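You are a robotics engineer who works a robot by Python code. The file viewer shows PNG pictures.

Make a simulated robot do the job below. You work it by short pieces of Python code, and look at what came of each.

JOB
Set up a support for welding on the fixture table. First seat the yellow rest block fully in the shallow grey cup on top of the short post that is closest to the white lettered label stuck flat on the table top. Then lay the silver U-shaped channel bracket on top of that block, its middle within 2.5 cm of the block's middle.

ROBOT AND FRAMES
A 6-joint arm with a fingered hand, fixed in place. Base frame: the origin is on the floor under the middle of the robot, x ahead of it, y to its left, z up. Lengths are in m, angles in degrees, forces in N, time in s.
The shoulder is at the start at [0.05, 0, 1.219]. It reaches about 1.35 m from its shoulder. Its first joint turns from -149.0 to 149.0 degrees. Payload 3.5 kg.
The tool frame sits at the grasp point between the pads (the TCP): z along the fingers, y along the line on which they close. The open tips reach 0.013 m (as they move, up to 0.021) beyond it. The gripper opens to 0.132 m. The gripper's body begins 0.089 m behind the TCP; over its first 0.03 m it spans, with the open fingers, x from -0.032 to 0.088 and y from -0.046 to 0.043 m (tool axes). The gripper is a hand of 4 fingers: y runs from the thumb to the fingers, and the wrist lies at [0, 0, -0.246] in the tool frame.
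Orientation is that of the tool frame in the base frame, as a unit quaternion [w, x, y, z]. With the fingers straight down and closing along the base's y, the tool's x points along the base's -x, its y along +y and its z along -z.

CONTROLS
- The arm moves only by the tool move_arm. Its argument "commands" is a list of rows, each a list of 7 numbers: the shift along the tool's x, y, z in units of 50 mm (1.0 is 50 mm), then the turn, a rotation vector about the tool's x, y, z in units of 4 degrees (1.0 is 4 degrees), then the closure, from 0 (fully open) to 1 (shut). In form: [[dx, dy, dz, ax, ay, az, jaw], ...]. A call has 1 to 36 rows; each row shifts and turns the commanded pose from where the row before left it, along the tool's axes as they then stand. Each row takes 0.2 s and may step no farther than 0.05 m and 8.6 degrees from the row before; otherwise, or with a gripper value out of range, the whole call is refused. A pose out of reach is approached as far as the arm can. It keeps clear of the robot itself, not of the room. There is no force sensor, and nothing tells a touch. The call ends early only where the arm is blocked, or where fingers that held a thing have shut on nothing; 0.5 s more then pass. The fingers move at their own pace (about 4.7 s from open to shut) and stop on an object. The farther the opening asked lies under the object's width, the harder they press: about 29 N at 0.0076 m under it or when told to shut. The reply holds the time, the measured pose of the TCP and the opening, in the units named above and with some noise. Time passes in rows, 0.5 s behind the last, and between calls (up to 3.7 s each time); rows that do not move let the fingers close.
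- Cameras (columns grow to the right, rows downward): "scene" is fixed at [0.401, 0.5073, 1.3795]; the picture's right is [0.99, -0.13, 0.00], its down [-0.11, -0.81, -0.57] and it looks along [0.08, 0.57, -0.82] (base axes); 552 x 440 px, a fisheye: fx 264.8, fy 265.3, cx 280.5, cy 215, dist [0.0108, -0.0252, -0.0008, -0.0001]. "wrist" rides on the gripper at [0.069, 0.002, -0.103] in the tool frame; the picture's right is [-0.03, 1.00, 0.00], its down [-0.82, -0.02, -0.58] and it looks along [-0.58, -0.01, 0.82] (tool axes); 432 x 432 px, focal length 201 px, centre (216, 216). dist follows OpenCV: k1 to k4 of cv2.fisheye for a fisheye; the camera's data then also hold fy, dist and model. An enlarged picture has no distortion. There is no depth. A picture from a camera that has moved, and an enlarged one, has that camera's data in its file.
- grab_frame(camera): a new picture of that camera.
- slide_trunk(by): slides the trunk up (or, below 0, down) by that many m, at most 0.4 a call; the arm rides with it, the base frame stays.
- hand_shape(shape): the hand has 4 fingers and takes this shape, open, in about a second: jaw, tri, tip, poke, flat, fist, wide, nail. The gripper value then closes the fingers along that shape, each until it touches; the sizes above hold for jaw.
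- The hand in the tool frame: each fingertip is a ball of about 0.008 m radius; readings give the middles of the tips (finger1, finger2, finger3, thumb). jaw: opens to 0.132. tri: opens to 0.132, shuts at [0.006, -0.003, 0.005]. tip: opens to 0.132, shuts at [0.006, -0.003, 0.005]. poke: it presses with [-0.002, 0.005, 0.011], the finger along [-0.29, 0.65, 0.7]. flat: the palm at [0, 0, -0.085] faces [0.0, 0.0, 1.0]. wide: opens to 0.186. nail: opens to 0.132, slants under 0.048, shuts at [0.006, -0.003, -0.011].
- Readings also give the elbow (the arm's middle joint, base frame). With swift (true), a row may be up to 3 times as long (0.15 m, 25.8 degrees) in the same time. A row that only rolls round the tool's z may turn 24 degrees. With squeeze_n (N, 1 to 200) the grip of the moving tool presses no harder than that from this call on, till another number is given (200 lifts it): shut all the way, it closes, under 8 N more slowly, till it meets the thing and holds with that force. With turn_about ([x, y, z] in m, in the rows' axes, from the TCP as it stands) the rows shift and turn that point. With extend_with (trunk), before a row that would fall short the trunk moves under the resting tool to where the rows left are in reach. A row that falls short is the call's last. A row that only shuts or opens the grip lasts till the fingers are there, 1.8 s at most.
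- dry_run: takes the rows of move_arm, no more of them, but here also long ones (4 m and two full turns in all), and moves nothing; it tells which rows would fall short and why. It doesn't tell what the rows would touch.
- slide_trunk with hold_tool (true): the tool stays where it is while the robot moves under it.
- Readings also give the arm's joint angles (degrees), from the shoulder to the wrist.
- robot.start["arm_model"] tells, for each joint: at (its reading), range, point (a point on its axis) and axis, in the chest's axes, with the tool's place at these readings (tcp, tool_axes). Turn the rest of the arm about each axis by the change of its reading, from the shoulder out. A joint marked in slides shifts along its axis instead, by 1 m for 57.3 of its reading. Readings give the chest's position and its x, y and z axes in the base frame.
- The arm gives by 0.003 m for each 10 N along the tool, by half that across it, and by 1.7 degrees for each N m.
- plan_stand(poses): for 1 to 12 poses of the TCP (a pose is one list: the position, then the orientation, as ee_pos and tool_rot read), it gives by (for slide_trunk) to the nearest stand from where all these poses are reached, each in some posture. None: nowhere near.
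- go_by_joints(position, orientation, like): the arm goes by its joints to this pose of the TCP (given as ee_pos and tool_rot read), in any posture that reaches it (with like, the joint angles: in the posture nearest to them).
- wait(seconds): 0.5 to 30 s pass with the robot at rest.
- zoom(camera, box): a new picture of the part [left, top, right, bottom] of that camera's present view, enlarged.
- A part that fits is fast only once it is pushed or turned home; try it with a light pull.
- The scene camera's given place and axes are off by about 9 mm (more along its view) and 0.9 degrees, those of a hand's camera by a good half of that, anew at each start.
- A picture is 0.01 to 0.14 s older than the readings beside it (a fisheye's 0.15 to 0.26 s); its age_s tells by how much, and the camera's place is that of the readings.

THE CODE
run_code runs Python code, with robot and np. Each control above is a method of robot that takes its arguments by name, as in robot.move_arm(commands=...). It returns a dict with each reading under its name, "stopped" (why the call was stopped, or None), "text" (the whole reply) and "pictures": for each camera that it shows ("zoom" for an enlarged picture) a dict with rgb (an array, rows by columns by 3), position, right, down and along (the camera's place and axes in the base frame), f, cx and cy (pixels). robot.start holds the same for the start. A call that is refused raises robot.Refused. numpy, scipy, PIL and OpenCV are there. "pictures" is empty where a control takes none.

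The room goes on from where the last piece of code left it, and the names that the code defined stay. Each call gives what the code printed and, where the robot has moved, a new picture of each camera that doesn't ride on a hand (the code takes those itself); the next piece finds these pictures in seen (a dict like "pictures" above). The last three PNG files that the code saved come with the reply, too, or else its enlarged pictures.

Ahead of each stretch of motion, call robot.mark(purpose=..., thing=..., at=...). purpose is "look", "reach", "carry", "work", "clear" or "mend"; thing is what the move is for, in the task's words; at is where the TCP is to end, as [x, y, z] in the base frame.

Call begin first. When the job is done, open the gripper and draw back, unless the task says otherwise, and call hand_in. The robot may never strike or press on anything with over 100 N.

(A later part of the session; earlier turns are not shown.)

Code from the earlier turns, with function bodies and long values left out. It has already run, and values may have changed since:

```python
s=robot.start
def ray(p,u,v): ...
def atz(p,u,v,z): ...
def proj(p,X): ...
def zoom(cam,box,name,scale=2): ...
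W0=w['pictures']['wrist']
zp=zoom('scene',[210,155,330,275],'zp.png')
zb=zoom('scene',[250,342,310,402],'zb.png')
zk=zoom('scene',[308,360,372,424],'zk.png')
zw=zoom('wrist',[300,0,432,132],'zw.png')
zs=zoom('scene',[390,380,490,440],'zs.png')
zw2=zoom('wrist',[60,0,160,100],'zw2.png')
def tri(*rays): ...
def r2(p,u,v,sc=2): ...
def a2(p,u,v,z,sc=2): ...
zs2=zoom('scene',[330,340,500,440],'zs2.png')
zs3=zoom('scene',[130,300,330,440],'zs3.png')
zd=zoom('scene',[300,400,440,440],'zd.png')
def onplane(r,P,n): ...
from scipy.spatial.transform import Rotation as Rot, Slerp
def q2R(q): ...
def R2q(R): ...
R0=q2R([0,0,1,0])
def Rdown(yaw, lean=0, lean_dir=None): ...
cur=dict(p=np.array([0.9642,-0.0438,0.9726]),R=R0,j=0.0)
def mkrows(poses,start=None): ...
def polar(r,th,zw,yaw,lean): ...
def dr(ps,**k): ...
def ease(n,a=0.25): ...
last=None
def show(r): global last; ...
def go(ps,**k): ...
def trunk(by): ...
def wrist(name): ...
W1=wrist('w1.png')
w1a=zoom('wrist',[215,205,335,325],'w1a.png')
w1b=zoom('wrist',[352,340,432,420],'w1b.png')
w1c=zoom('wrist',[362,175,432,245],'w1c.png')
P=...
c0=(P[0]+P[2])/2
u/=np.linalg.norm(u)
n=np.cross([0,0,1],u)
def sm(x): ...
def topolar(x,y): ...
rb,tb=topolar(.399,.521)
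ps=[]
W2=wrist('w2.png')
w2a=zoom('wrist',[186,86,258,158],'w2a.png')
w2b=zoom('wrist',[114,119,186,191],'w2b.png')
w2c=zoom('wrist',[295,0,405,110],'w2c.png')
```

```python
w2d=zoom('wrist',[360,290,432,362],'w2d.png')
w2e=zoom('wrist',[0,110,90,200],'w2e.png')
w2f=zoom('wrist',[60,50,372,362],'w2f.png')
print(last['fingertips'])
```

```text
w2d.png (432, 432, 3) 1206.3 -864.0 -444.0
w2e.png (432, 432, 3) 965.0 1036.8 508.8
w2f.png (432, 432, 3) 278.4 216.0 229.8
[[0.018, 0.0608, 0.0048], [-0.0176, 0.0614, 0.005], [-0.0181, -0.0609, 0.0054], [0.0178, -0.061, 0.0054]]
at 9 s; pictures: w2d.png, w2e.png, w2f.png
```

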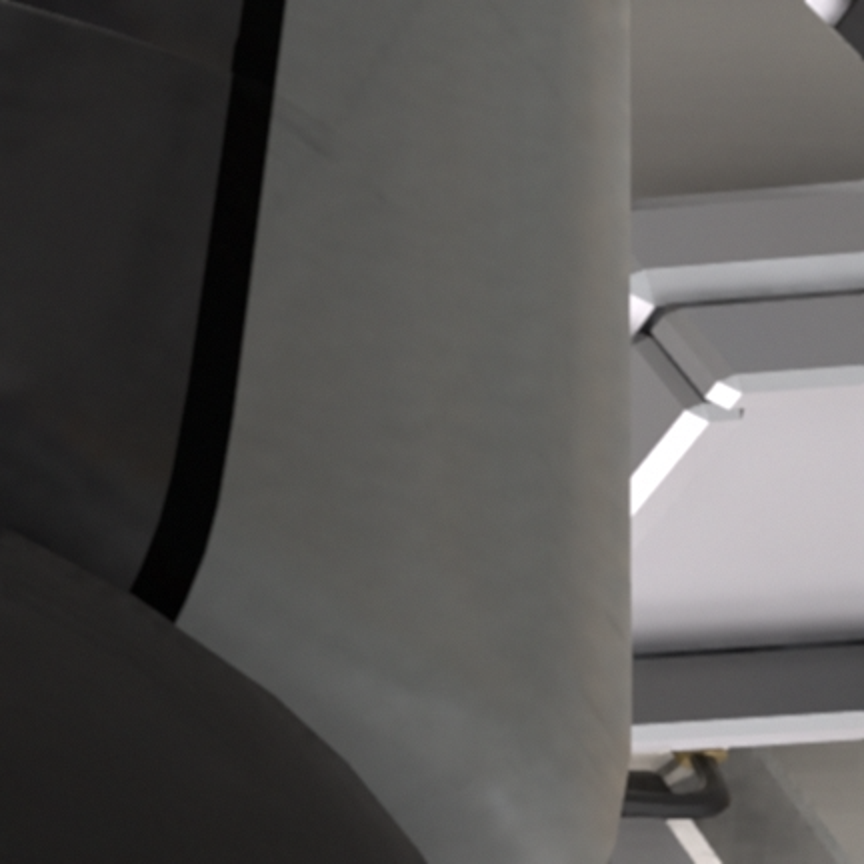

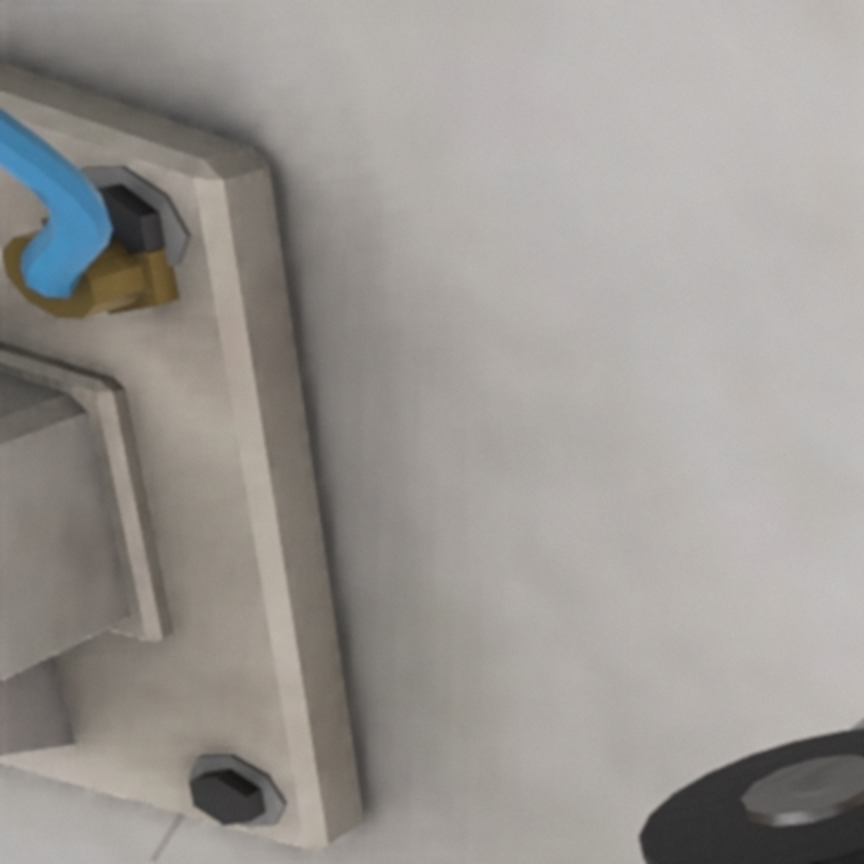

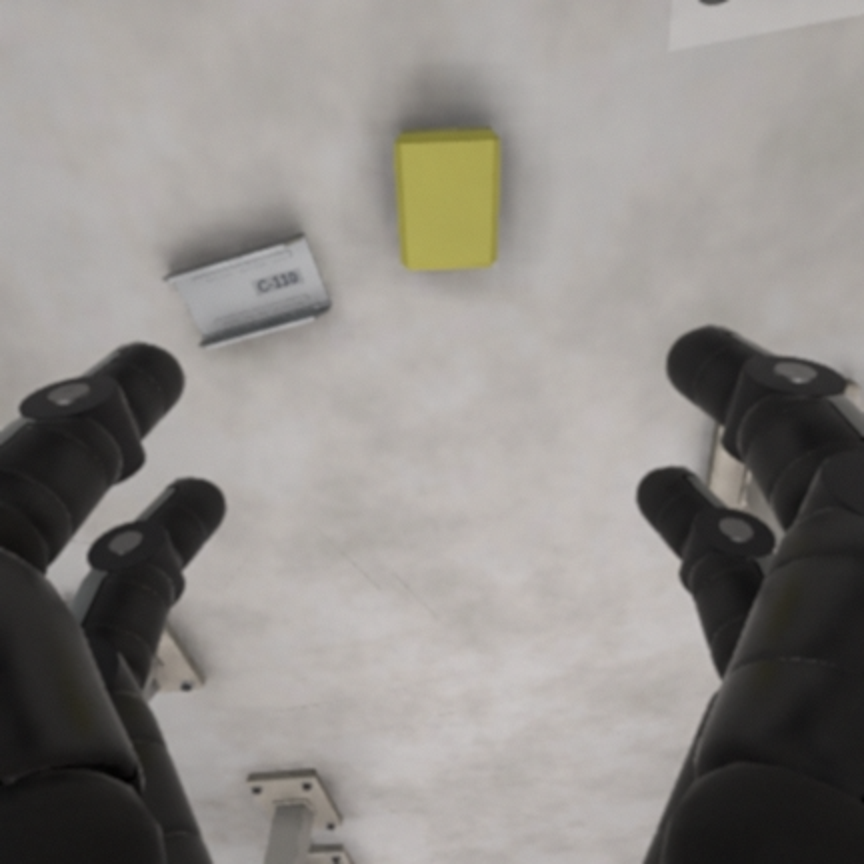

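```python
from scipy.optimize import least_squares
obs=[] # name, frame, pic, u, v
def ob(name,*lst):
    for fr,p,u,v in lst: obs.append((name,fr,p,u,v))
ob('T_disc',('w0',W0,613,315),('w1',W1,477,703),('s',zs,762,680))
ob('T_scr',('w0',zw,633,563),('s',zs,411,407))
ob('bolt1',('w0',W0,805,333),('s',zs,543,257))
ob('bolt2',('w0',W0,830,380),('s',zs,545,156))
ob('T_l1',('w2',w2c,52,539),('s',zs3,646,292))
ob('T_l2',('w2',w2c,685,416),('s',zs3,521,167))
ob('T_l3',('w2',w2c,85,21),('s',zs3,556,405))
ob('T_plus',('w2',w2c,604,181),('s',zs3,500,241))
ob('T_screw',('w2',W2,77,5),('s',zs3,642,711),('w1',W1,855,147))
ob('kl1',('w2',w2b,674,396),('s',zk,340,338),('w1',w1c,587,347))
ob('kl2',('w2',w2b,467,456),('s',zk,494,446),('w1',w1c,406,478))
ob('kl3',('w2',w2b,438,392),('s',zk,475,501))
ob('kl4',('w2',w2b,649,330),('s',zk,319,390))
ob('kt1',('w2',w2b,583,238),('s',zk,283,487),('w1',w1c,652,250))
ob('kt2',('w2',w2b,712,553),('s',zk,382,240),('w1',w1c,767,447))
ob('kt3',('w2',w2b,82,387),('s',zk,660,766))
ob('kt4',('w2',w2b,243,680),('s',zk,744,490))
ob('p2',('w2',w2e,194,177),('s',zd,637,893))
ob('p1',('w2',w2e,303,843),('s',zd,962,632))
ob('bolt3',('w2',w2e,222,798),('s',zd,975,707))
ob('col',('w2',w2e,118,388),('s',zd,793,896),('w1',w1a,550,393))
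ob('b1',('w2',w2a,226,192),('s',zb,525,836))
ob('b2',('w2',w2a,626,176),('s',zb,298,547))
ob('b3',('w2',w2a,614,704),('s',zb,590,210))
ob('b4',('w2',w2a,255,716),('s',zb,815,468))
ob('cupn',('w2',w2d,712,405),('s',zp,497,440))
tipobs=[(w2f,148,378,[.018,-.061,.005]),(w2f,704,362,[.018,.061,.005]),(w2f,195,508,[-.018,-.061,.005]),(w2f,668,497,[-.018,.061,.005])]
def axes(p): return np.stack([p['right'],p['down'],p['along']],1)
CAMT=np.array([0.069,0.002,-0.103])
for p,r in [(W0,s),(W2,last)]:
    Q=q2R(r['tool_rot']); print(Q.inv().apply(p['position']-np.array(r['ee_pos'])),(Q.inv().as_matrix()@axes(p)).T.ravel())
CAMT=cur['R'].inv().apply(W2['position']-np.array(last['ee_pos'])); CAMA=q2R(last['tool_rot']).inv().as_matrix()@axes(W2)
def corr(p,e):
    A=axes(p); A2=A@Rot.from_rotvec(e[3:]).as_matrix(); q=dict(p); q.update(position=p['position']+A@e[:3],right=A2[:,0],down=A2[:,1],along=A2[:,2]); return q
def ba(verbose=True):
    names=sorted({o[0] for o in obs}); frs=sorted({o[1] for o in obs if o[1]!='s'})
    X0=[tri(*[r2(o[2],o[3],o[4]) for o in obs if o[0]==n])[0] for n in names]
    x0=np.concatenate([np.zeros(12),[.657],np.zeros(6*len(frs)),np.ravel(X0)])
    def un(x): return x[:6],x[6:12],x[12],dict(zip(frs,x[13:13+6*len(frs)].reshape(-1,6))),dict(zip(names,x[13+6*len(frs):].reshape(-1,3)))
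    def f(x):
        es,ew,zt,ef,P=un(x); r=[]
        for n,fr,p,u,v in obs:
            q=corr(p,es if fr=='s' else ew+ef[fr]); r+=list((proj(q,P[n])[0]*2-[u+.5,v+.5])/2.0)
        for p,u,v,T in tipobs:
            q=dict(p);q.update(position=CAMT,right=CAMA[:,0],down=CAMA[:,1],along=CAMA[:,2]); r+=list((proj(corr(q,ew),np.array(T))[0]*2-[u,v])/4)
        r+=list(es/np.array([.005,.005,.009,.01,.01,.01]))+list(ew/np.array([.003,.003,.005,.006,.006,.006]))
        for e in ef.values(): r+=list(e/np.array([.0005]*3+[.001]*3))
        r+=[(P[n][2]-zt)/.0007 for n in names if n.startswith('T_')]
        return np.array(r)
    so=least_squares(f,x0,loss='soft_l1',x_scale=.01); es,ew,zt,ef,P=un(so.x)
    sd=un(np.sqrt(np.diag(np.linalg.inv(so.jac.T@so.jac))))
    print('cost',so.cost,'es',es,'ew',ew,'zt',zt,sd[2])
    res=f(so.x)
    if verbose:
        for n in names: print(n,P[n],sd[4][n],[res[2*i:2*i+2].round(1).tolist() for i,o in enumerate(obs) if o[0]==n])
        print('tips',res[2*len(obs):2*len(obs)+2*len(tipobs)])
    return es,ew,zt,ef,P
es,ew,zt,ef,P=ba()
```

```text
[ 0.0701  0.0015 -0.104 ] [-0.0255  0.9997  0.0003 -0.8164 -0.0206 -0.5772 -0.577  -0.015   0.8166]
[ 0.0693  0.0007 -0.1041] [-0.0238  0.9997  0.0016 -0.8162 -0.0186 -0.5773 -0.5772 -0.015   0.8165]
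cost 210.89606438598335 es [-0.0046  0.      0.0059  0.0073 -0.0126 -0.0003] ew [ 0.0026 -0.0012 -0.0032  0.0056 -0.0011  0.0021] zt 0.6514363574221068 0.0017611323055995365
T_disc [1.0423 0.1506 0.6515] [0.0027 0.0021 0.0019] [[-0.6, -0.1], [0.4, -0.6], [0.1, -0.2]]
T_l1 [0.2462 0.592  0.6514] [0.0015 0.0014 0.0019] [[-0.1, 0.0], [-0.4, -0.2]]
T_l2 [0.154  0.6833 0.6514] [0.0018 0.0017 0.0019] [[0.0, 0.1], [-0.1, 0.1]]
T_l3 [0.1899 0.535  0.6514] [0.0016 0.0013 0.0019] [[0.1, 0.1], [-0.1, 0.5]]
T_plus [0.1442 0.6354 0.6514] [0.0018 0.0015 0.0019] [[0.1, 0.1], [0.1, 0.5]]
T_scr [0.9162 0.2833 0.6513] [0.0018 0.0017 0.0017] [[0.1, -0.0], [0.2, 0.1]]
T_screw [0.2495 0.3887 0.6515] [0.0027 0.0015 0.0018] [[163.0, -39.2], [1.8, -0.1], [-0.3, 1.1]]
b1 [0.381  0.4856 0.6899] [0.0012 0.0012 0.0037] [[0.2, 0.0], [0.1, 0.2]]
b2 [0.3464 0.53   0.688 ] [0.0012 0.0012 0.0037] [[0.0, -0.0], [0.0, 0.0]]
b3 [0.4032 0.5739 0.6916] [0.0013 0.0013 0.003 ] [[-0.8, 0.1], [-0.7, -0.4]]
b4 [0.4375 0.5298 0.692 ] [0.0013 0.0013 0.0029] [[0.6, 0.1], [0.4, 0.4]]
bolt1 [1.0608 0.3496 0.6727] [0.0027 0.0022 0.0023] [[0.1, 0.3], [-0.2, 0.2]]
bolt2 [1.1173 0.4055 0.6726] [0.0029 0.0024 0.0024] [[0.0, 0.1], [-0.0, 0.1]]
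bolt3 [0.7748 0.2539 0.675 ] [0.0023 0.0019 0.0026] [[-0.1, -0.1], [0.1, -0.3]]
col [0.6831 0.219  0.6694] [0.0016 0.0015 0.0017] [[-0.1, -0.3], [-0.0, -0.4], [-0.0, 0.4]]
cupn [0.3994 0.8545 0.942 ] [0.0013 0.0022 0.0017] [[0.0, -0.0], [0.0, 0.0]]
kl1 [0.5044 0.4788 0.653 ] [0.0014 0.0013 0.0018] [[-0.2, 0.1], [0.2, -0.2], [0.0, -0.4]]
kl2 [0.5354 0.4541 0.6531] [0.0014 0.0014 0.0017] [[0.1, -0.2], [-0.2, 0.1], [-0.0, 0.4]]
kl3 [0.5284 0.4448 0.6525] [0.0016 0.0014 0.003 ] [[-0.2, -0.1], [-0.0, -0.2]]
kl4 [0.4968 0.4697 0.653 ] [0.0016 0.0013 0.0033] [[-0.3, -0.1], [-0.1, -0.3]]
kt1 [0.4813 0.4549 0.677 ] [0.0013 0.0013 0.0017] [[-0.1, 0.1], [0.3, -0.1], [0.0, -0.5]]
kt2 [0.5151 0.4971 0.677 ] [0.0014 0.0013 0.0018] [[-0.4, -0.2], [-0.2, -0.5], [0.0, 0.1]]
kt3 [0.5512 0.3989 0.6776] [0.0016 0.0014 0.0026] [[-0.0, -0.0], [0.0, -0.0]]
kt4 [0.5853 0.4412 0.6765] [0.0017 0.0014 0.0026] [[0.1, 0.1], [0.0, 0.2]]
p1 [0.7845 0.2683 0.6685] [0.0025 0.002  0.0028] [[0.6, 0.5], [-0.3, 2.8]]
p2 [0.6269 0.226  0.6688] [0.002  0.0019 0.0028] [[0.1, 0.2], [-0.2, 0.4]]
tips [ 0.1664  0.0881  0.324   0.8387 -0.5005 -0.8929  0.306  -0.4841]
at 9 s; pictures: none, as the robot has not moved
```

```python
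obs[:]=[o for o in obs if not(o[0]=='T_screw' and o[1]=='w2')]
ob('T_screw2',('w2',W2,77,5),('s',zd,94,1035))
robot.mark(purpose='reach',thing='yellow rest block',at=[0.392,0.530,0.68])
trunk(-0.23)
W3=wrist('w3.png')
w3a=zoom('wrist',[140,100,300,260],'w3a.png')
w3b=zoom('wrist',[0,170,170,340],'w3b.png')
```

```text
{'stopped': None, 't': 12.0, 'ee_pos': [0.3993, 0.521, 0.7417], 'tool_rot': [0.0, -0.322, 0.947, 0.0], 'grip_width': 0.1037, 'joint angles': [-56.2, 0.0, 4.1, 4.3, 0.0, -90.0, -71.4], 'chest position': [-0.0007, -0.0006, 0.9875]}
cmd [0.399  0.521  0.7426]
w3a.png (432, 432, 3) 542.8 205.2 313.2
w3b.png (432, 432, 3) 510.9 548.9 116.9
at 12 s; pictures: scene, w3.png, w3a.png, w3b.png
```

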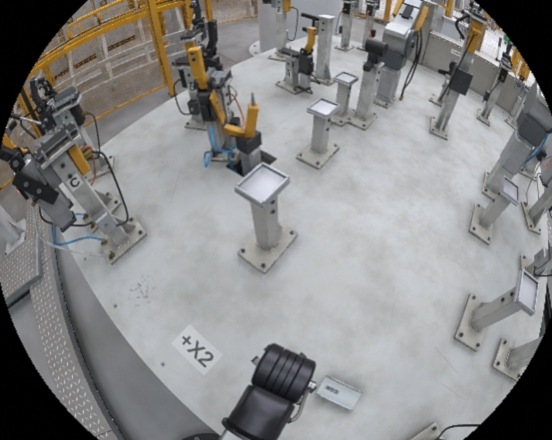

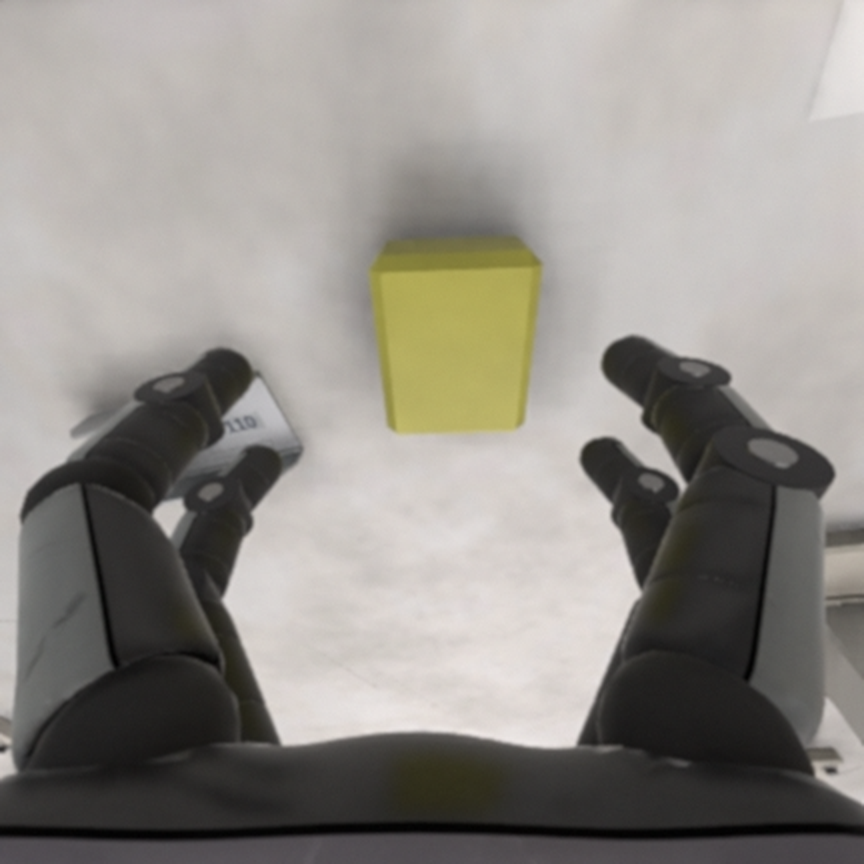

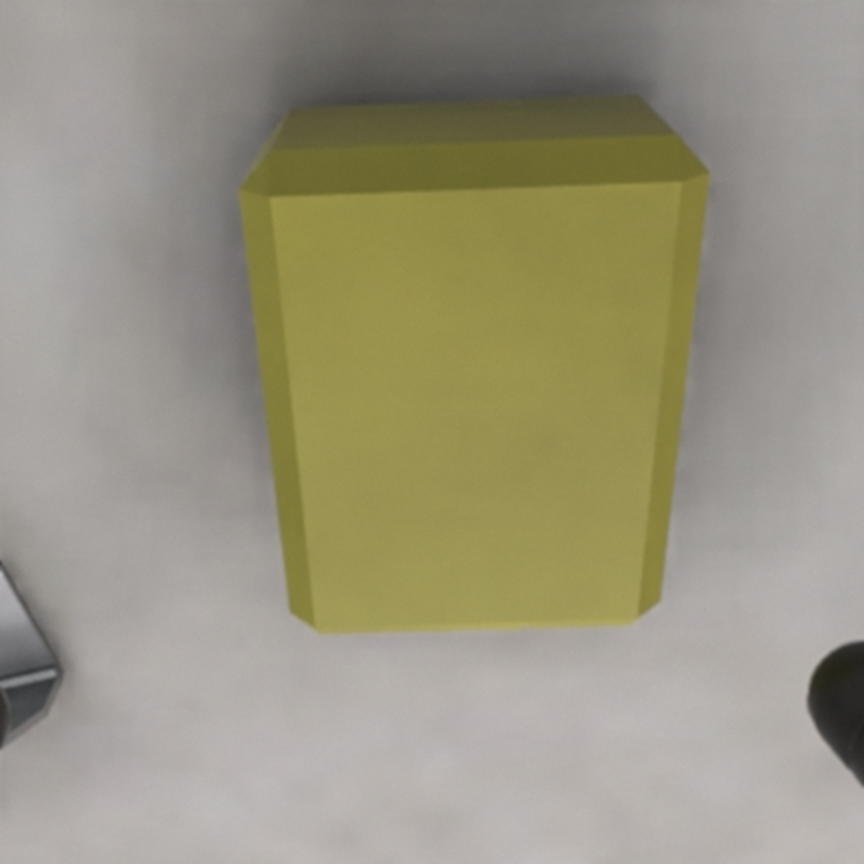

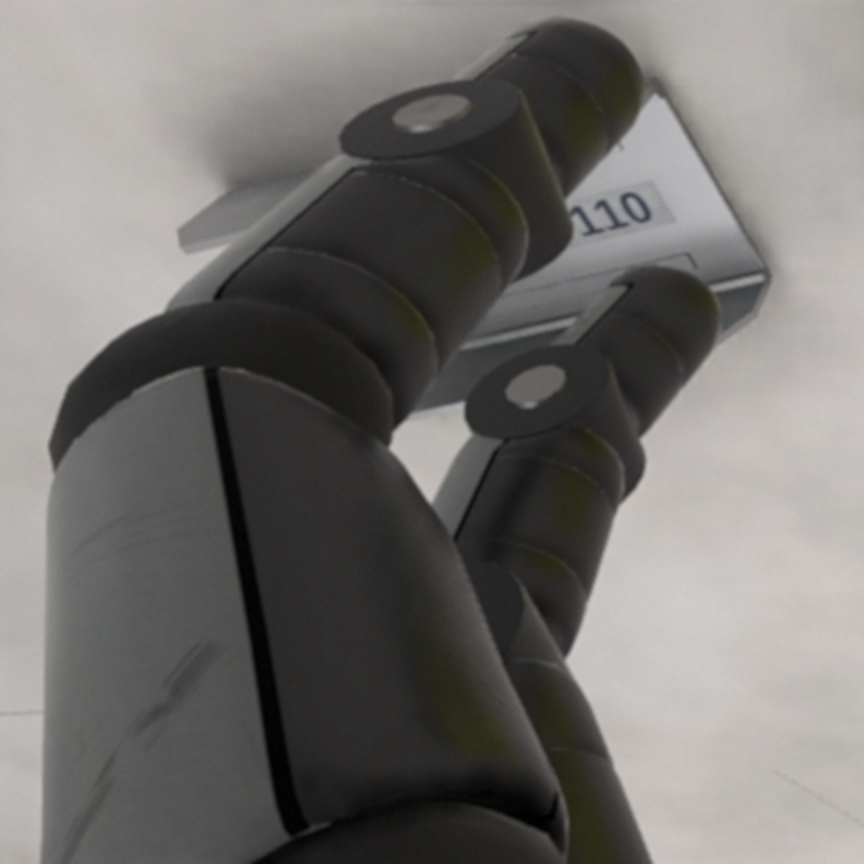

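```python
ob('b1',('w3',w3a,271,197));ob('b2',('w3',w3a,681,181));ob('b3',('w3',w3a,637,617));ob('b4',('w3',w3a,315,628))
ob('kl1',('w3',w3b,678,220));ob('kl4',('w3',w3b,655,179));ob('T_l1',('w3',W3,808,121));ob('kt3',('w3',w3b,183,250))
es,ew,zt,ef,P=ba()
B=np.array([P['b%d'%i] for i in (1,2,3,4)]);print(B.mean(0))
for i in range(4):
    d=B[(i+1)%4]-B[i];print(np.linalg.norm(d),np.degrees(np.arctan2(d[1],d[0])))
bc=B.mean(0); bu=(B[2]+B[3]-B[0]-B[1]);bu[2]=0;bu/=np.linalg.norm(bu);bn=np.cross([0,0,1],bu)
q=corr(w3a,ew+ef['w3']); hw=np.linalg.norm(B[1]-B[0])/2;hl=np.linalg.norm(B[2]-B[1])/2
for uv,off in [((269,151),-hw),((291,110),-hw),((676,134),hw),((641,95),hw)]:
    X=onplane(r2(q,*uv),bc+bn*off,bn);print('end',(X-bc)@bu,X[2])
for uv in [(241,189),(709,173)]:
    X=onplane(r2(q,*uv),bc-bu*hl,bu);print('side',(X-bc)@bn,X[2])
zcup=zoom('scene',[230,153,296,219],'zcup.png')
```

```text
cost 10.996356552753161 es [-0.0038  0.0002  0.0053  0.0074 -0.0147  0.0003] ew [ 0.0026 -0.001  -0.0032  0.007  -0.0009  0.0014] zt 0.6507841213279314 0.0015325736518330866
T_disc [1.0417 0.151  0.6509] [0.0022 0.0018 0.0016] [[-0.5, -0.2], [0.5, -0.6], [0.2, -0.2]]
T_l1 [0.2455 0.5919 0.6508] [0.001  0.001  0.0016] [[-0.1, 0.0], [-0.1, -0.3], [0.0, -0.1]]
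T_l2 [0.153  0.6833 0.6508] [0.0012 0.0013 0.0017] [[0.0, -0.0], [0.2, 0.0]]
T_l3 [0.189  0.5348 0.6508] [0.0011 0.001  0.0017] [[0.1, 0.0], [0.2, 0.3]]
T_plus [0.1432 0.6353 0.6507] [0.0012 0.0012 0.0017] [[0.1, 0.0], [0.5, 0.4]]
T_scr [0.9155 0.2835 0.6507] [0.0015 0.0013 0.0015] [[0.0, -0.0], [0.1, 0.0]]
T_screw [0.2466 0.3883 0.6508] [0.0014 0.0011 0.0016] [[0.0, -0.1], [-0.2, -0.1]]
T_screw2 [0.4234 0.2128 0.6508] [0.0012 0.0012 0.0017] [[0.0, -0.1], [0.0, -0.0]]
b1 [0.3803 0.4853 0.6924] [0.0009 0.0008 0.0021] [[0.0, 0.3], [-0.1, 0.3], [0.2, -0.1]]
b2 [0.3458 0.5295 0.6917] [0.0008 0.0009 0.002 ] [[0.4, 0.6], [-0.3, 0.4], [-0.3, -0.2]]
b3 [0.4024 0.5735 0.6926] [0.0009 0.0009 0.0015] [[-0.5, 0.2], [-0.8, -0.3], [-0.1, -0.0]]
b4 [0.4367 0.5294 0.6933] [0.001  0.0009 0.0016] [[0.4, 0.3], [0.3, 0.7], [0.3, -0.1]]
bolt1 [1.0601 0.3499 0.6719] [0.0023 0.0018 0.0022] [[0.1, 0.2], [-0.1, 0.1]]
bolt2 [1.1166 0.4058 0.6718] [0.0026 0.002  0.0023] [[0.0, 0.0], [-0.0, 0.0]]
bolt3 [0.7742 0.254  0.6748] [0.002  0.0015 0.0024] [[-0.1, -0.1], [0.1, -0.3]]
col [0.6826 0.2189 0.6692] [0.0012 0.0011 0.0015] [[-0.1, -0.4], [0.0, -0.4], [-0.0, 0.5]]
cupn [0.3991 0.8549 0.9414] [0.0012 0.0019 0.0014] [[0.1, -0.1], [0.3, 0.1]]
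kl1 [0.5037 0.4785 0.6529] [0.001  0.0009 0.0015] [[-0.1, -0.2], [0.2, -0.2], [-0.1, -0.5], [0.1, 0.7]]
kl2 [0.5347 0.4539 0.6531] [0.001  0.0009 0.0015] [[0.1, -0.3], [-0.2, -0.0], [-0.0, 0.5]]
kl3 [0.5276 0.4446 0.6526] [0.0013 0.0009 0.0028] [[-0.2, -0.1], [-0.1, -0.3]]
kl4 [0.4963 0.4696 0.6524] [0.0011 0.0009 0.0018] [[-0.0, -0.2], [0.1, -0.7], [-0.5, -0.1]]
kt1 [0.4807 0.4547 0.677 ] [0.001  0.0009 0.0014] [[-0.2, -0.0], [0.3, -0.3], [0.0, -0.3]]
kt2 [0.5145 0.4969 0.677 ] [0.001  0.0009 0.0015] [[-0.4, -0.3], [-0.2, -0.5], [0.0, 0.2]]
kt3 [0.5509 0.3985 0.6766] [0.0011 0.0009 0.0015] [[-0.0, -0.6], [0.3, -0.1], [0.2, 0.5]]
kt4 [0.5846 0.441  0.6763] [0.0014 0.001  0.0024] [[0.1, 0.0], [0.0, 0.1]]
p1 [0.7838 0.2684 0.6683] [0.0022 0.0016 0.0026] [[0.6, 0.5], [-0.3, 2.9]]
p2 [0.6265 0.2259 0.6687] [0.0017 0.0016 0.0025] [[0.1, 0.2], [-0.2, 0.3]]
tips [ 0.1801 -0.0011  0.3335  0.8509 -0.5299 -0.9359  0.3073 -0.4472]
[0.3913 0.5294 0.6925]
0.056003774726310136 127.94805315706965
0.07171357923822969 37.89530160111375
0.05585279578642669 -52.18486066773697
0.07158517277795795 -141.9829629773038
end -0.04151990224103069 0.6907549950298415
end -0.04121241469191026 0.6582672647551326
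end -0.04071719918855392 0.6855342368203061
end -0.041275864232128825 0.6573037014405638
side -0.033046393940131154 0.6866521331109235
side 0.0327154165726971 0.6874594765377557
zcup.png (552, 552, 3) 2059.2 416.7 508.5
at 12 s; pictures: zcup.png
```

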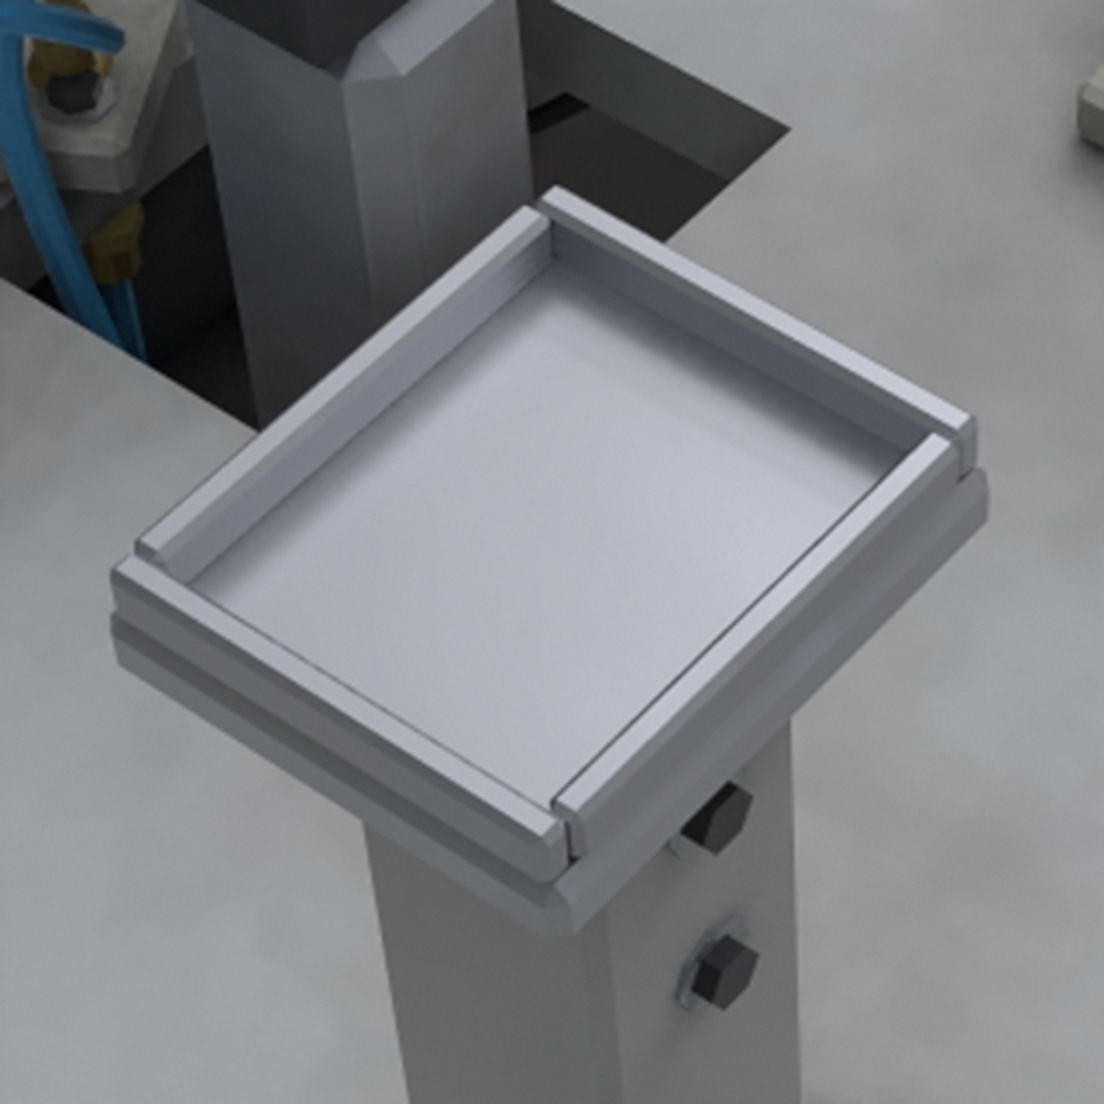

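```python
obs[:]=[o for o in obs if o[0]!='cupn']
ob('cupo',('w2',w2d,741,396),('s',zcup,540,838)); ob('cupi',('w2',w2d,729,409),('s',zcup,557,820)); ob('cupl',('w2',w2d,708,422),('s',zcup,576,812))
es,ew,zt,ef,P=ba(False); print(P['cupo'],P['cupi'],P['cupl'])
zr=np.mean([P[k][2] for k in('cupo','cupi','cupl')]); q=corr(zcup,es)
def quad(C):
    print(C.mean(0),[(float(np.linalg.norm(C[(i+1)%4]-C[i]).round(4)),float(np.degrees(np.arctan2(*(C[(i+1)%4]-C[i])[1::-1])).round(1))) for i in range(4)])
Co=np.array([a2(q,*uv,zr) for uv in [(540,838),(116,569),(556,185),(971,416)]]);quad(Co)
Ci=np.array([a2(q,*uv,zr) for uv in [(557,820),(133,556),(541,198),(957,430)]]);quad(Ci)
Cl=np.array([a2(q,*uv,zr) for uv in [(557,799),(158,551),(544,215),(933,433)]]);quad(Cl)
cc=Co.mean(0); cu=Co[2]+Co[3]-Co[0]-Co[1];cu/=np.linalg.norm(cu);cn=np.cross([0,0,1],cu)
X=onplane(r2(q,553,257),cc+cu*(np.linalg.norm(Ci[2]-Ci[1])/2-.0012),cu);print('floor corner',X,(X-cc)@cn)
print('collar centre',(a2(corr(zp,es),427,808,.669)+a2(corr(zp,es),657,780,.669))/2)
```

```text
cost 11.040383231693026 es [-0.0041  0.0004  0.0052  0.0077 -0.0145  0.0001] ew [ 0.0026 -0.001  -0.0032  0.0072 -0.0009  0.0015] zt 0.6508557047799304 0.0015213705168831873
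[0.3957 0.8513 0.9429] [0.398  0.8545 0.9424] [0.4007 0.8554 0.9424]
[0.4019 0.9139 0.9426] [(0.0783, 134.7), (0.0965, 45.4), (0.0785, -45.3), (0.0965, -134.8)]
[0.4019 0.9139 0.9426] [(0.0779, 135.0), (0.0898, 45.5), (0.0785, -45.3), (0.0894, -134.9)]
[0.402  0.9139 0.9426] [(0.0734, 135.0), (0.0844, 45.2), (0.0734, -45.3), (0.0841, -134.8)]
floor corner [0.4067 0.9706 0.9332] 0.036478383518406585
collar centre [0.4015 0.9148 0.669 ]
at 12 s; pictures: none, as the robot has not moved
```

```python
def line(p1,Q1,j1,n,a=.3):
    p0,Q0,j0=cur['p'].copy(),cur['R'],cur['j']; sl=Slerp([0,1],Rot.concatenate([Q0,Q1])); p1=np.array([p1[0],p1[1],p0[2]])
    return [(p0+(p1-p0)*f,sl(min(f,1.0)),j0+(j1-j0)*f) for f in ease(n,a)]
robot.mark(purpose='reach',thing='yellow rest block',at=[0.3913,0.5294,0.681])
go(line([0.3913,0.5294],Rdown(37.9),0.27,2))
trunk(-0.0607)
go([(cur['p'],cur['R'],1.0)]*2,squeeze_n=25)
print(last['fingertips'])
W4=wrist('w4.png')
```

```text
max step 0.005697587208634897 0.24999999999999992
{'stopped': None, 't': 12.9, 'ee_pos': [0.3922, 0.5311, 0.7425], 'tool_rot': [0.0, -0.326, 0.945, -0.001], 'grip_width': 0.0904, 'joint angles': [-57.2, 0.0, 4.2, 4.4, -0.1, -90.0, -70.9], 'chest position': [-0.0007, -0.0006, 0.9879]}
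cmd [0.3913 0.5294 0.7426]
{'stopped': None, 't': 14.2, 'ee_pos': [0.3921, 0.5296, 0.6826], 'tool_rot': [0.0, -0.326, 0.945, -0.001], 'grip_width': 0.0921, 'joint angles': [-57.1, 0.0, 4.2, 4.4, 0.0, -90.0, -71.0], 'chest position': [-0.0005, -0.0004, 0.9287]}
cmd [0.3913 0.5294 0.6819]
max step 0.0 0.0
{'stopped': None, 't': 16.6, 'ee_pos': [0.3922, 0.5297, 0.6825], 'tool_rot': [0.0, -0.326, 0.945, -0.001], 'grip_width': 0.0594, 'joint angles': [-57.1, 0.0, 4.2, 4.4, 0.0, -90.0, -71.0], 'chest position': [-0.0004, -0.0003, 0.9286]}
cmd [0.3913 0.5294 0.6819]
[[0.0178, 0.0362, 0.0051], [-0.0184, 0.0367, 0.0052], [-0.018, -0.0371, 0.0045], [0.0185, -0.0379, 0.0049]]
at 17 s; pictures: scene, w4.png
```

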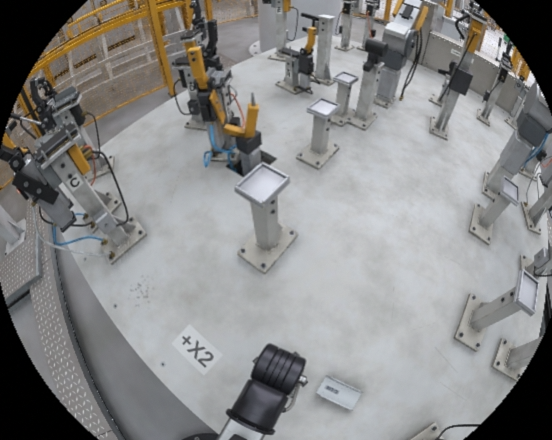

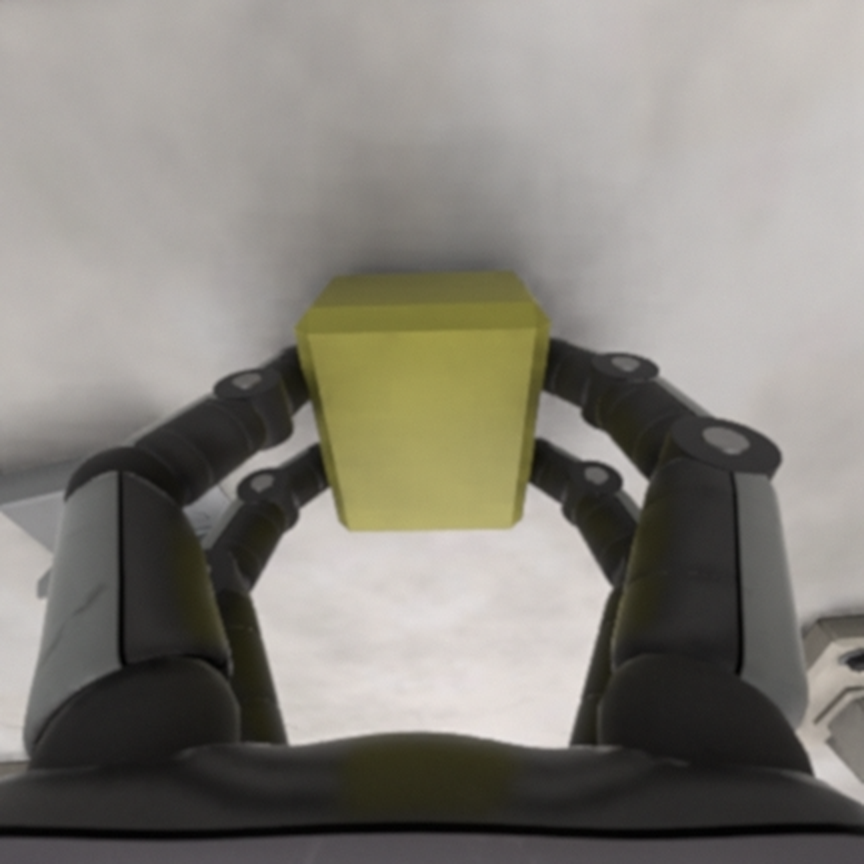

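```python
w4a=zoom('wrist',[135,120,290,275],'w4a.png'); r4=last
```

```text
w4a.png (432, 432, 3) 560.4 225.8 267.6
at 17 s; pictures: w4a.png
```

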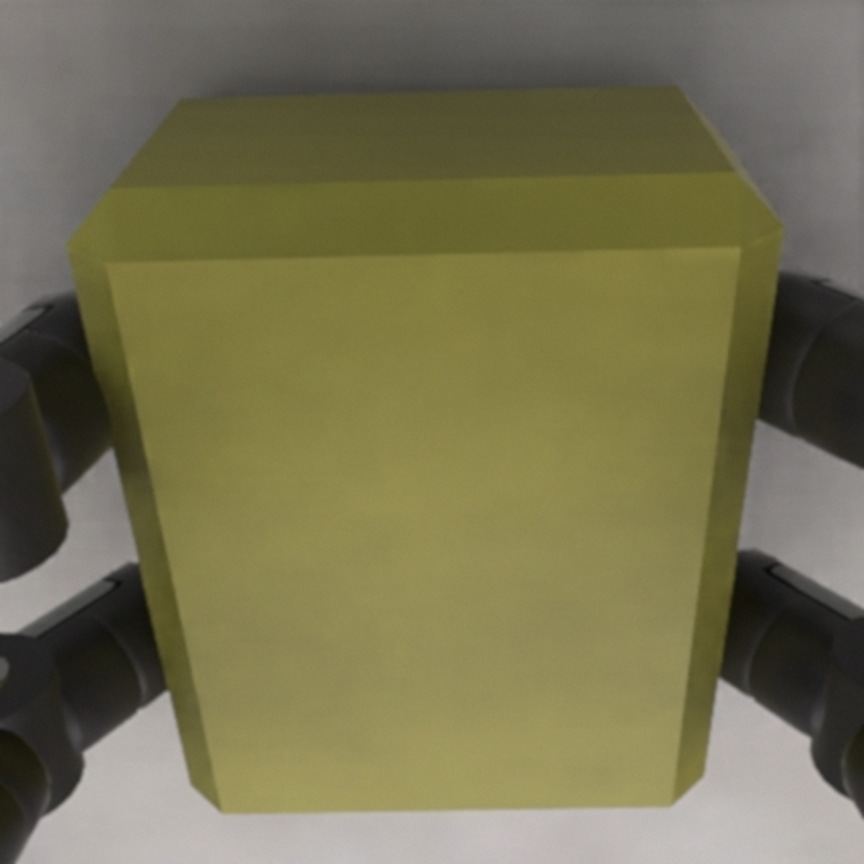

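```python
hl,hw,ch=.0358,.028,.005
# block frame: x along camera facing, y left, z up, origin top centre
BM=np.array([[-hl,-hw,0],[-hl,hw,0],[hl,hw,0],[hl,-hw,0],[-hl,-hw-ch,-ch],[-hl,hw+ch,-ch],[hl,hw+ch,-ch],[hl,-hw-ch,-ch],[-hl-ch,-hw,-.036],[-hl-ch,hw,-.036]])
def fitblock(p,uv,r,idx=None):
    q=corr(p,ew); M=BM if idx is None else BM[idx]; e=np.array(r['ee_pos'])
    yaw0=(q2R(r['tool_rot'])*R0.inv()).as_euler('xyz')[2]
    f=lambda x:(proj(q,x[:3]+Rot.from_euler('xyz',x[3:]).apply(M))*2-np.array(uv)-.5).ravel()
    so=least_squares(f,[*(e+[0,0,.01]),0,0,yaw0]); print('top centre',so.x[:3],'rel',so.x[:3]-e,'rpy',np.degrees(so.x[3:]),'hand yaw',np.degrees(yaw0),'res',so.fun.round(1)); return so.x
uv4=[(107,264),(740,246),(672,805),(223,813),(68,243),(782,226),(704,773),(191,781),(181,99),(680,86)]
x4=fitblock(w4a,uv4,r4)
robot.mark(purpose='carry',thing='yellow rest block',at=[0.402,0.914,0.964])
trunk(0.315)
W5=wrist('w5.png'); w5a=zoom('wrist',[135,120,290,275],'w5a.png'); r5=last
```

```text
top centre [0.3913 0.5306 0.6927] rel [-0.0009  0.0009  0.0102] rpy [ 0.4038  0.0443 38.0895] hand yaw 38.066124260911096 res [-0.4 -1.6  0.2  0.6 -0.4 -0.8 -0.  -2.4 -1.1  0.6  2.  -0.4  0.8  0.6
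  0.1  0.2 -0.8  2.  -0.7  1.1]
{'stopped': 'the held thing left the tool; the commanded pose is now the measured one', 't': 18.3, 'ee_pos': [0.3934, 0.5296, 0.7484], 'tool_rot': [0.0, -0.326, 0.945, -0.001], 'grip_width': 0.0103, 'joint angles': [-57.1, 0.0, 4.2, 4.4, 0.0, -90.0, -71.0], 'chest position': [0.0004, 0.0007, 0.9967]}
cmd [0.3913 0.5294 0.9969]
w5a.png (432, 432, 3) 560.4 225.8 267.6
at 19 s; pictures: scene, w5.png, w5a.png
```

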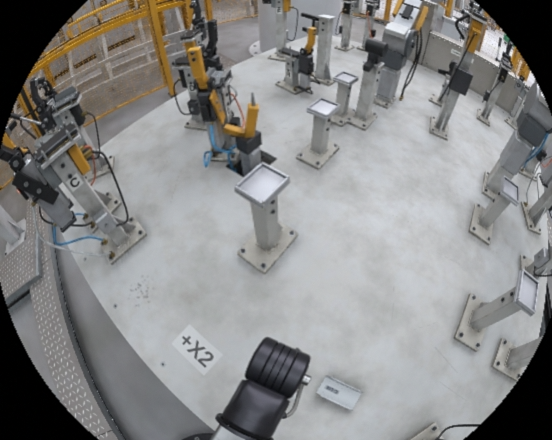

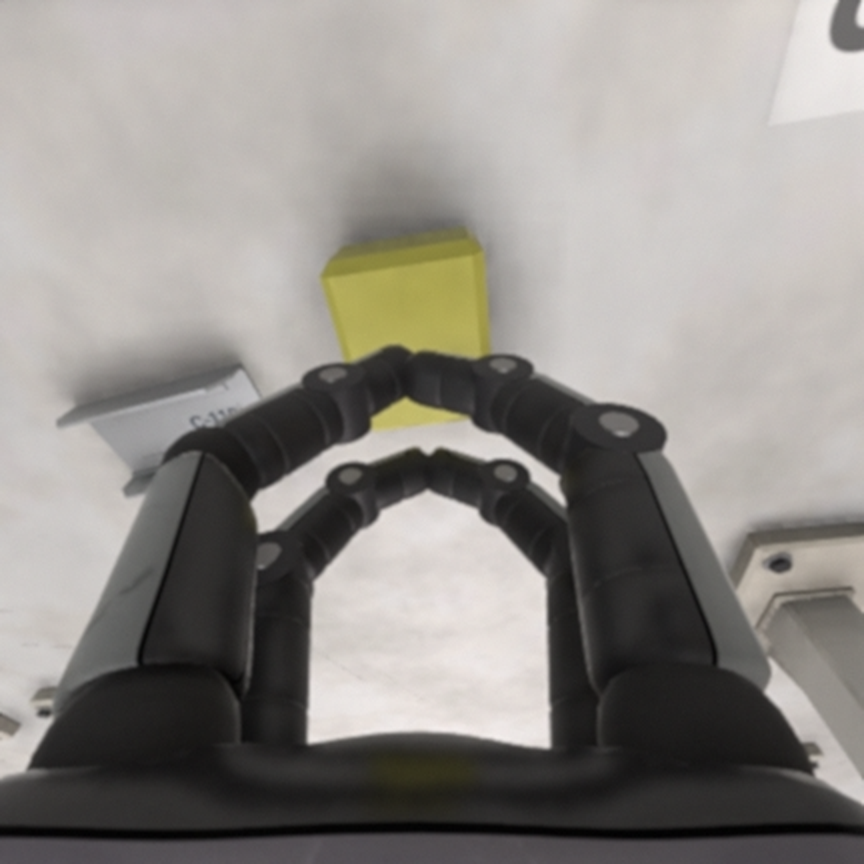

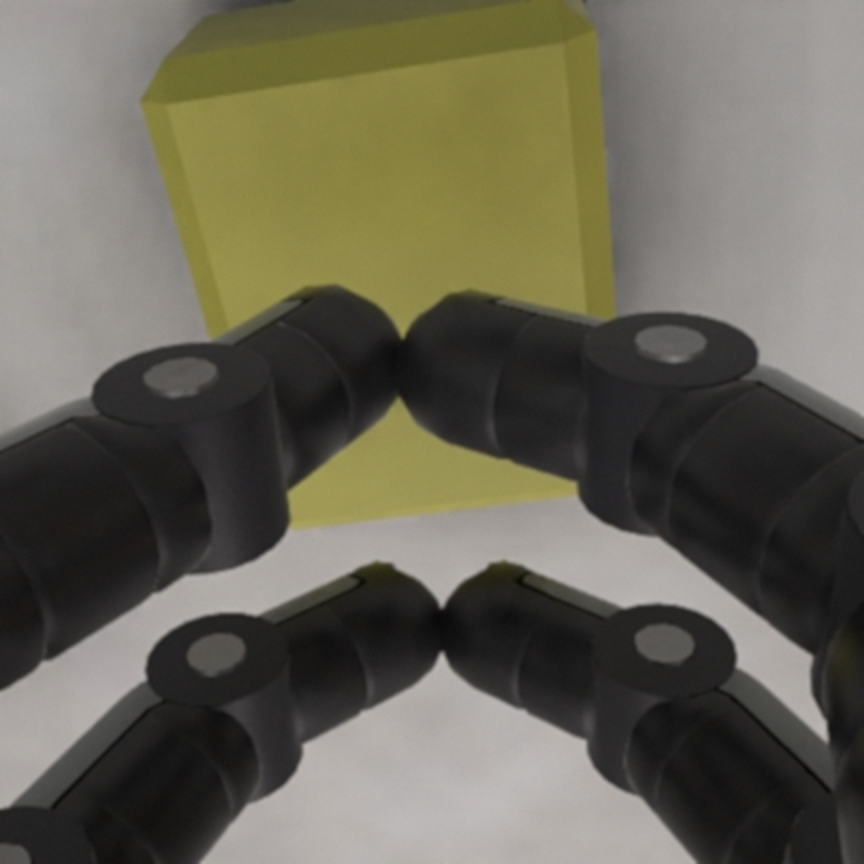

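```python
print(r4['text']);print(r5['text'])
cur.update(p=np.array(r5['ee_pos']),j=1.0)
x5=fitblock(w5a,[(168,104),(565,42),(141,100),(595,33),(205,17)],r5,[0,1,4,5,8])
print([a2(corr(w5a,ew),*uv,.6925) for uv in [(168,104),(565,42)]])
zh=zoom('scene',[225,320,365,440],'zh.png')
w5b=zoom('wrist',[150,105,260,215],'w5b.png')
```

```text
t: 16.6
ee_pos: [0.3922, 0.5297, 0.6825]
tool_rot: [0.0, -0.326, 0.945, -0.001]
grip_width: 0.0594
shape: jaw
fingertips: [[0.0178, 0.0362, 0.0051], [-0.0184, 0.0367, 0.0052], [-0.018, -0.0371, 0.0045], [0.0185, -0.0379, 0.0049]]
joint angles: [-57.1, 0.0, 4.2, 4.4, 0.0, -90.0, -71.0]
elbow: [0.3365, 0.4419, 0.9274]
joints allow a turn about the tool's z of: [240.0, -100.0]
trunk travel left (down, up): [-0.593, 0.377]
chest position: [-0.0004, -0.0003, 0.9286]
chest axes: [[1.0, 0.0, -0.0001], [0.0, 1.0, -0.0001], [0.0001, 0.0001, 1.0]]
t: 18.3
ee_pos: [0.3934, 0.5296, 0.7484]
tool_rot: [0.0, -0.326, 0.945, -0.001]
grip_width: 0.0103
shape: jaw
fingertips: [[0.0187, 0.0006, -0.0023], [-0.018, 0.004, -0.0003], [-0.0186, -0.0064, 0.0], [0.0179, -0.0084, 0.0034]]
joint angles: [-57.1, 0.0, 4.2, 4.4, 0.0, -90.0, -71.0]
elbow: [0.3378, 0.4449, 0.9954]
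trunk travel left (down, up): [-0.662, 0.308]
chest position: [0.0004, 0.0007, 0.9967]
chest axes: [[1.0, 0.0, -0.0002], [0.0, 1.0, -0.0005], [0.0002, 0.0005, 1.0]]
stopped: the held thing left the tool; the commanded pose is now the measured one
top centre [0.3961 0.5255 0.692 ] rel [ 0.0027 -0.0041 -0.0564] rpy [-0.0884 -0.2411 44.5128] hand yaw 38.066124260911096 res [-0.2 -0.5 -1.3  2.   0.6 -0.1  1.3 -1.8 -0.5  0.4]
[array([0.39  , 0.4804, 0.6925]), array([0.3505, 0.5201, 0.6925])]
zh.png (552, 552, 3) 692.5 217.8 -289.5
w5b.png (432, 432, 3) 789.6 259.2 435.9
at 19 s; pictures: zh.png, w5b.png
```

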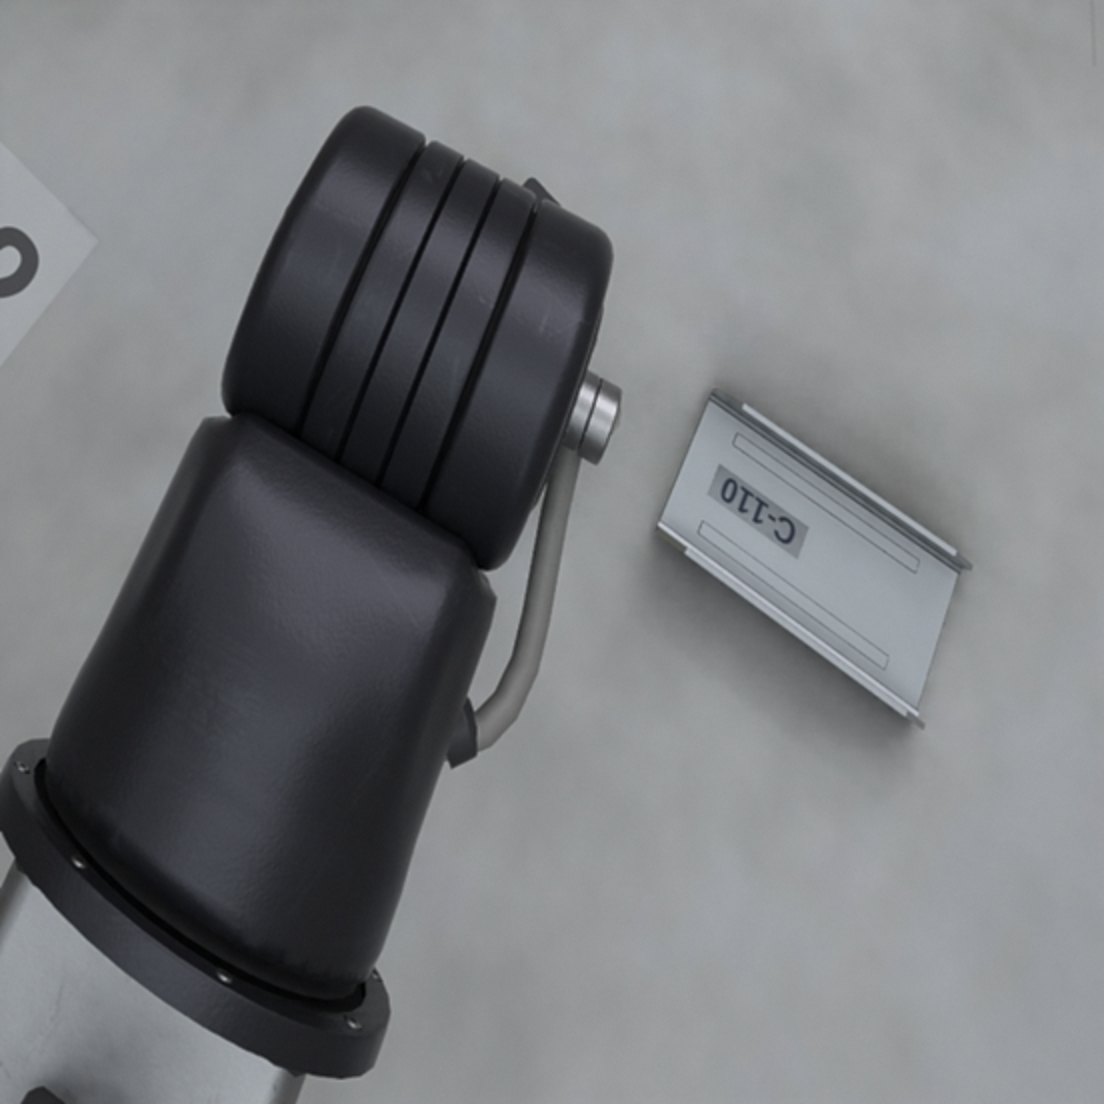

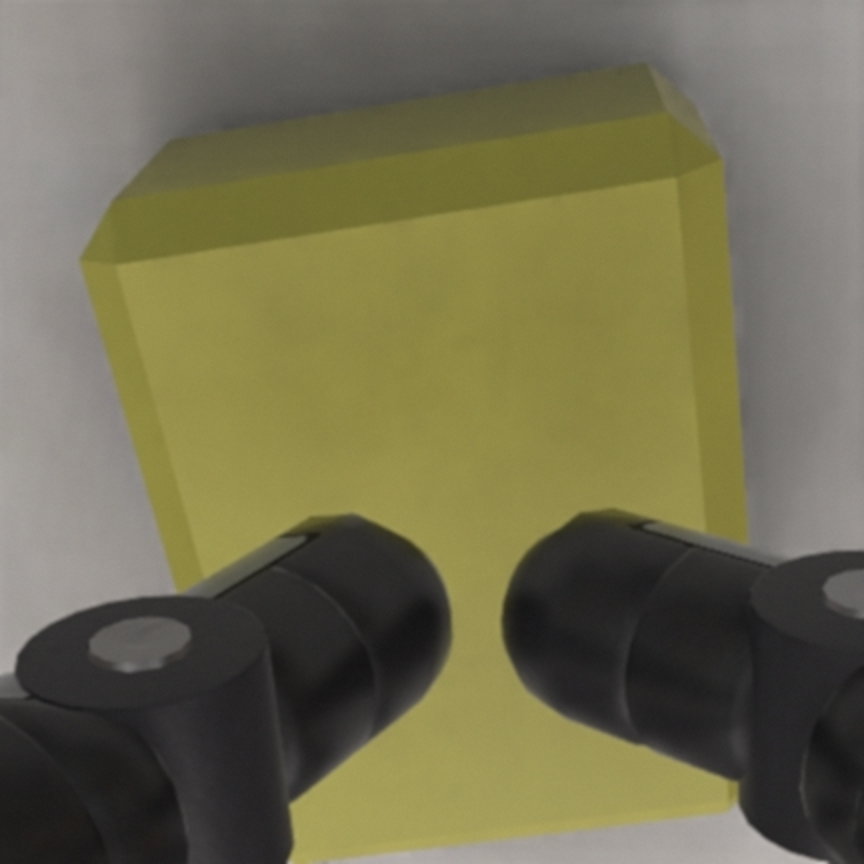

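```python
x5=fitblock(w5b,[(118,265),(677,177),(81,261),(723,160),(172,141),(648,64)],r5,[0,1,4,5,8,9])
cur.update(R=Rdown(38.05))
robot.mark(purpose='mend',thing='yellow rest block',at=[0.396,0.5255,0.675])
ps=line([0.3958,0.5255],Rdown(44.6),0.27,3); ps=[(p,Q,0.27) for p,Q,j in ps]; ps+=[ps[-1]]
go(ps)
print(last['fingertips'])
W6=wrist('w6.png'); w6a=zoom('wrist',[140,100,300,260],'w6a.png'); r6=last
```

```text
top centre [0.3958 0.5256 0.6922] rel [ 0.0024 -0.004  -0.0562] rpy [ 0.3256  0.0573 44.9175] hand yaw 38.066124260911096 res [ 0.   0.3 -0.4  0.9  0.4 -0.9  0.1 -0.7 -0.7  0.6  0.5 -0.2]
max step 0.00225037393014683 3.1026315789473604
{'stopped': None, 't': 20.3, 'ee_pos': [0.3939, 0.5265, 0.7506], 'tool_rot': [0.001, -0.379, 0.925, -0.001], 'grip_width': 0.0917, 'joint angles': [-56.8, 0.0, 4.2, 4.3, 0.0, -90.0, -77.8], 'chest position': [-0.0008, 0.0011, 0.9967]}
cmd [0.3958 0.5255 0.7484]
[[0.0182, 0.0559, 0.0061], [-0.0186, 0.0564, 0.0061], [-0.0176, -0.0556, 0.0055], [0.0182, -0.0557, 0.0057]]
w6a.png (432, 432, 3) 542.8 205.2 313.2
at 20 s; pictures: scene, w6.png, w6a.png
```

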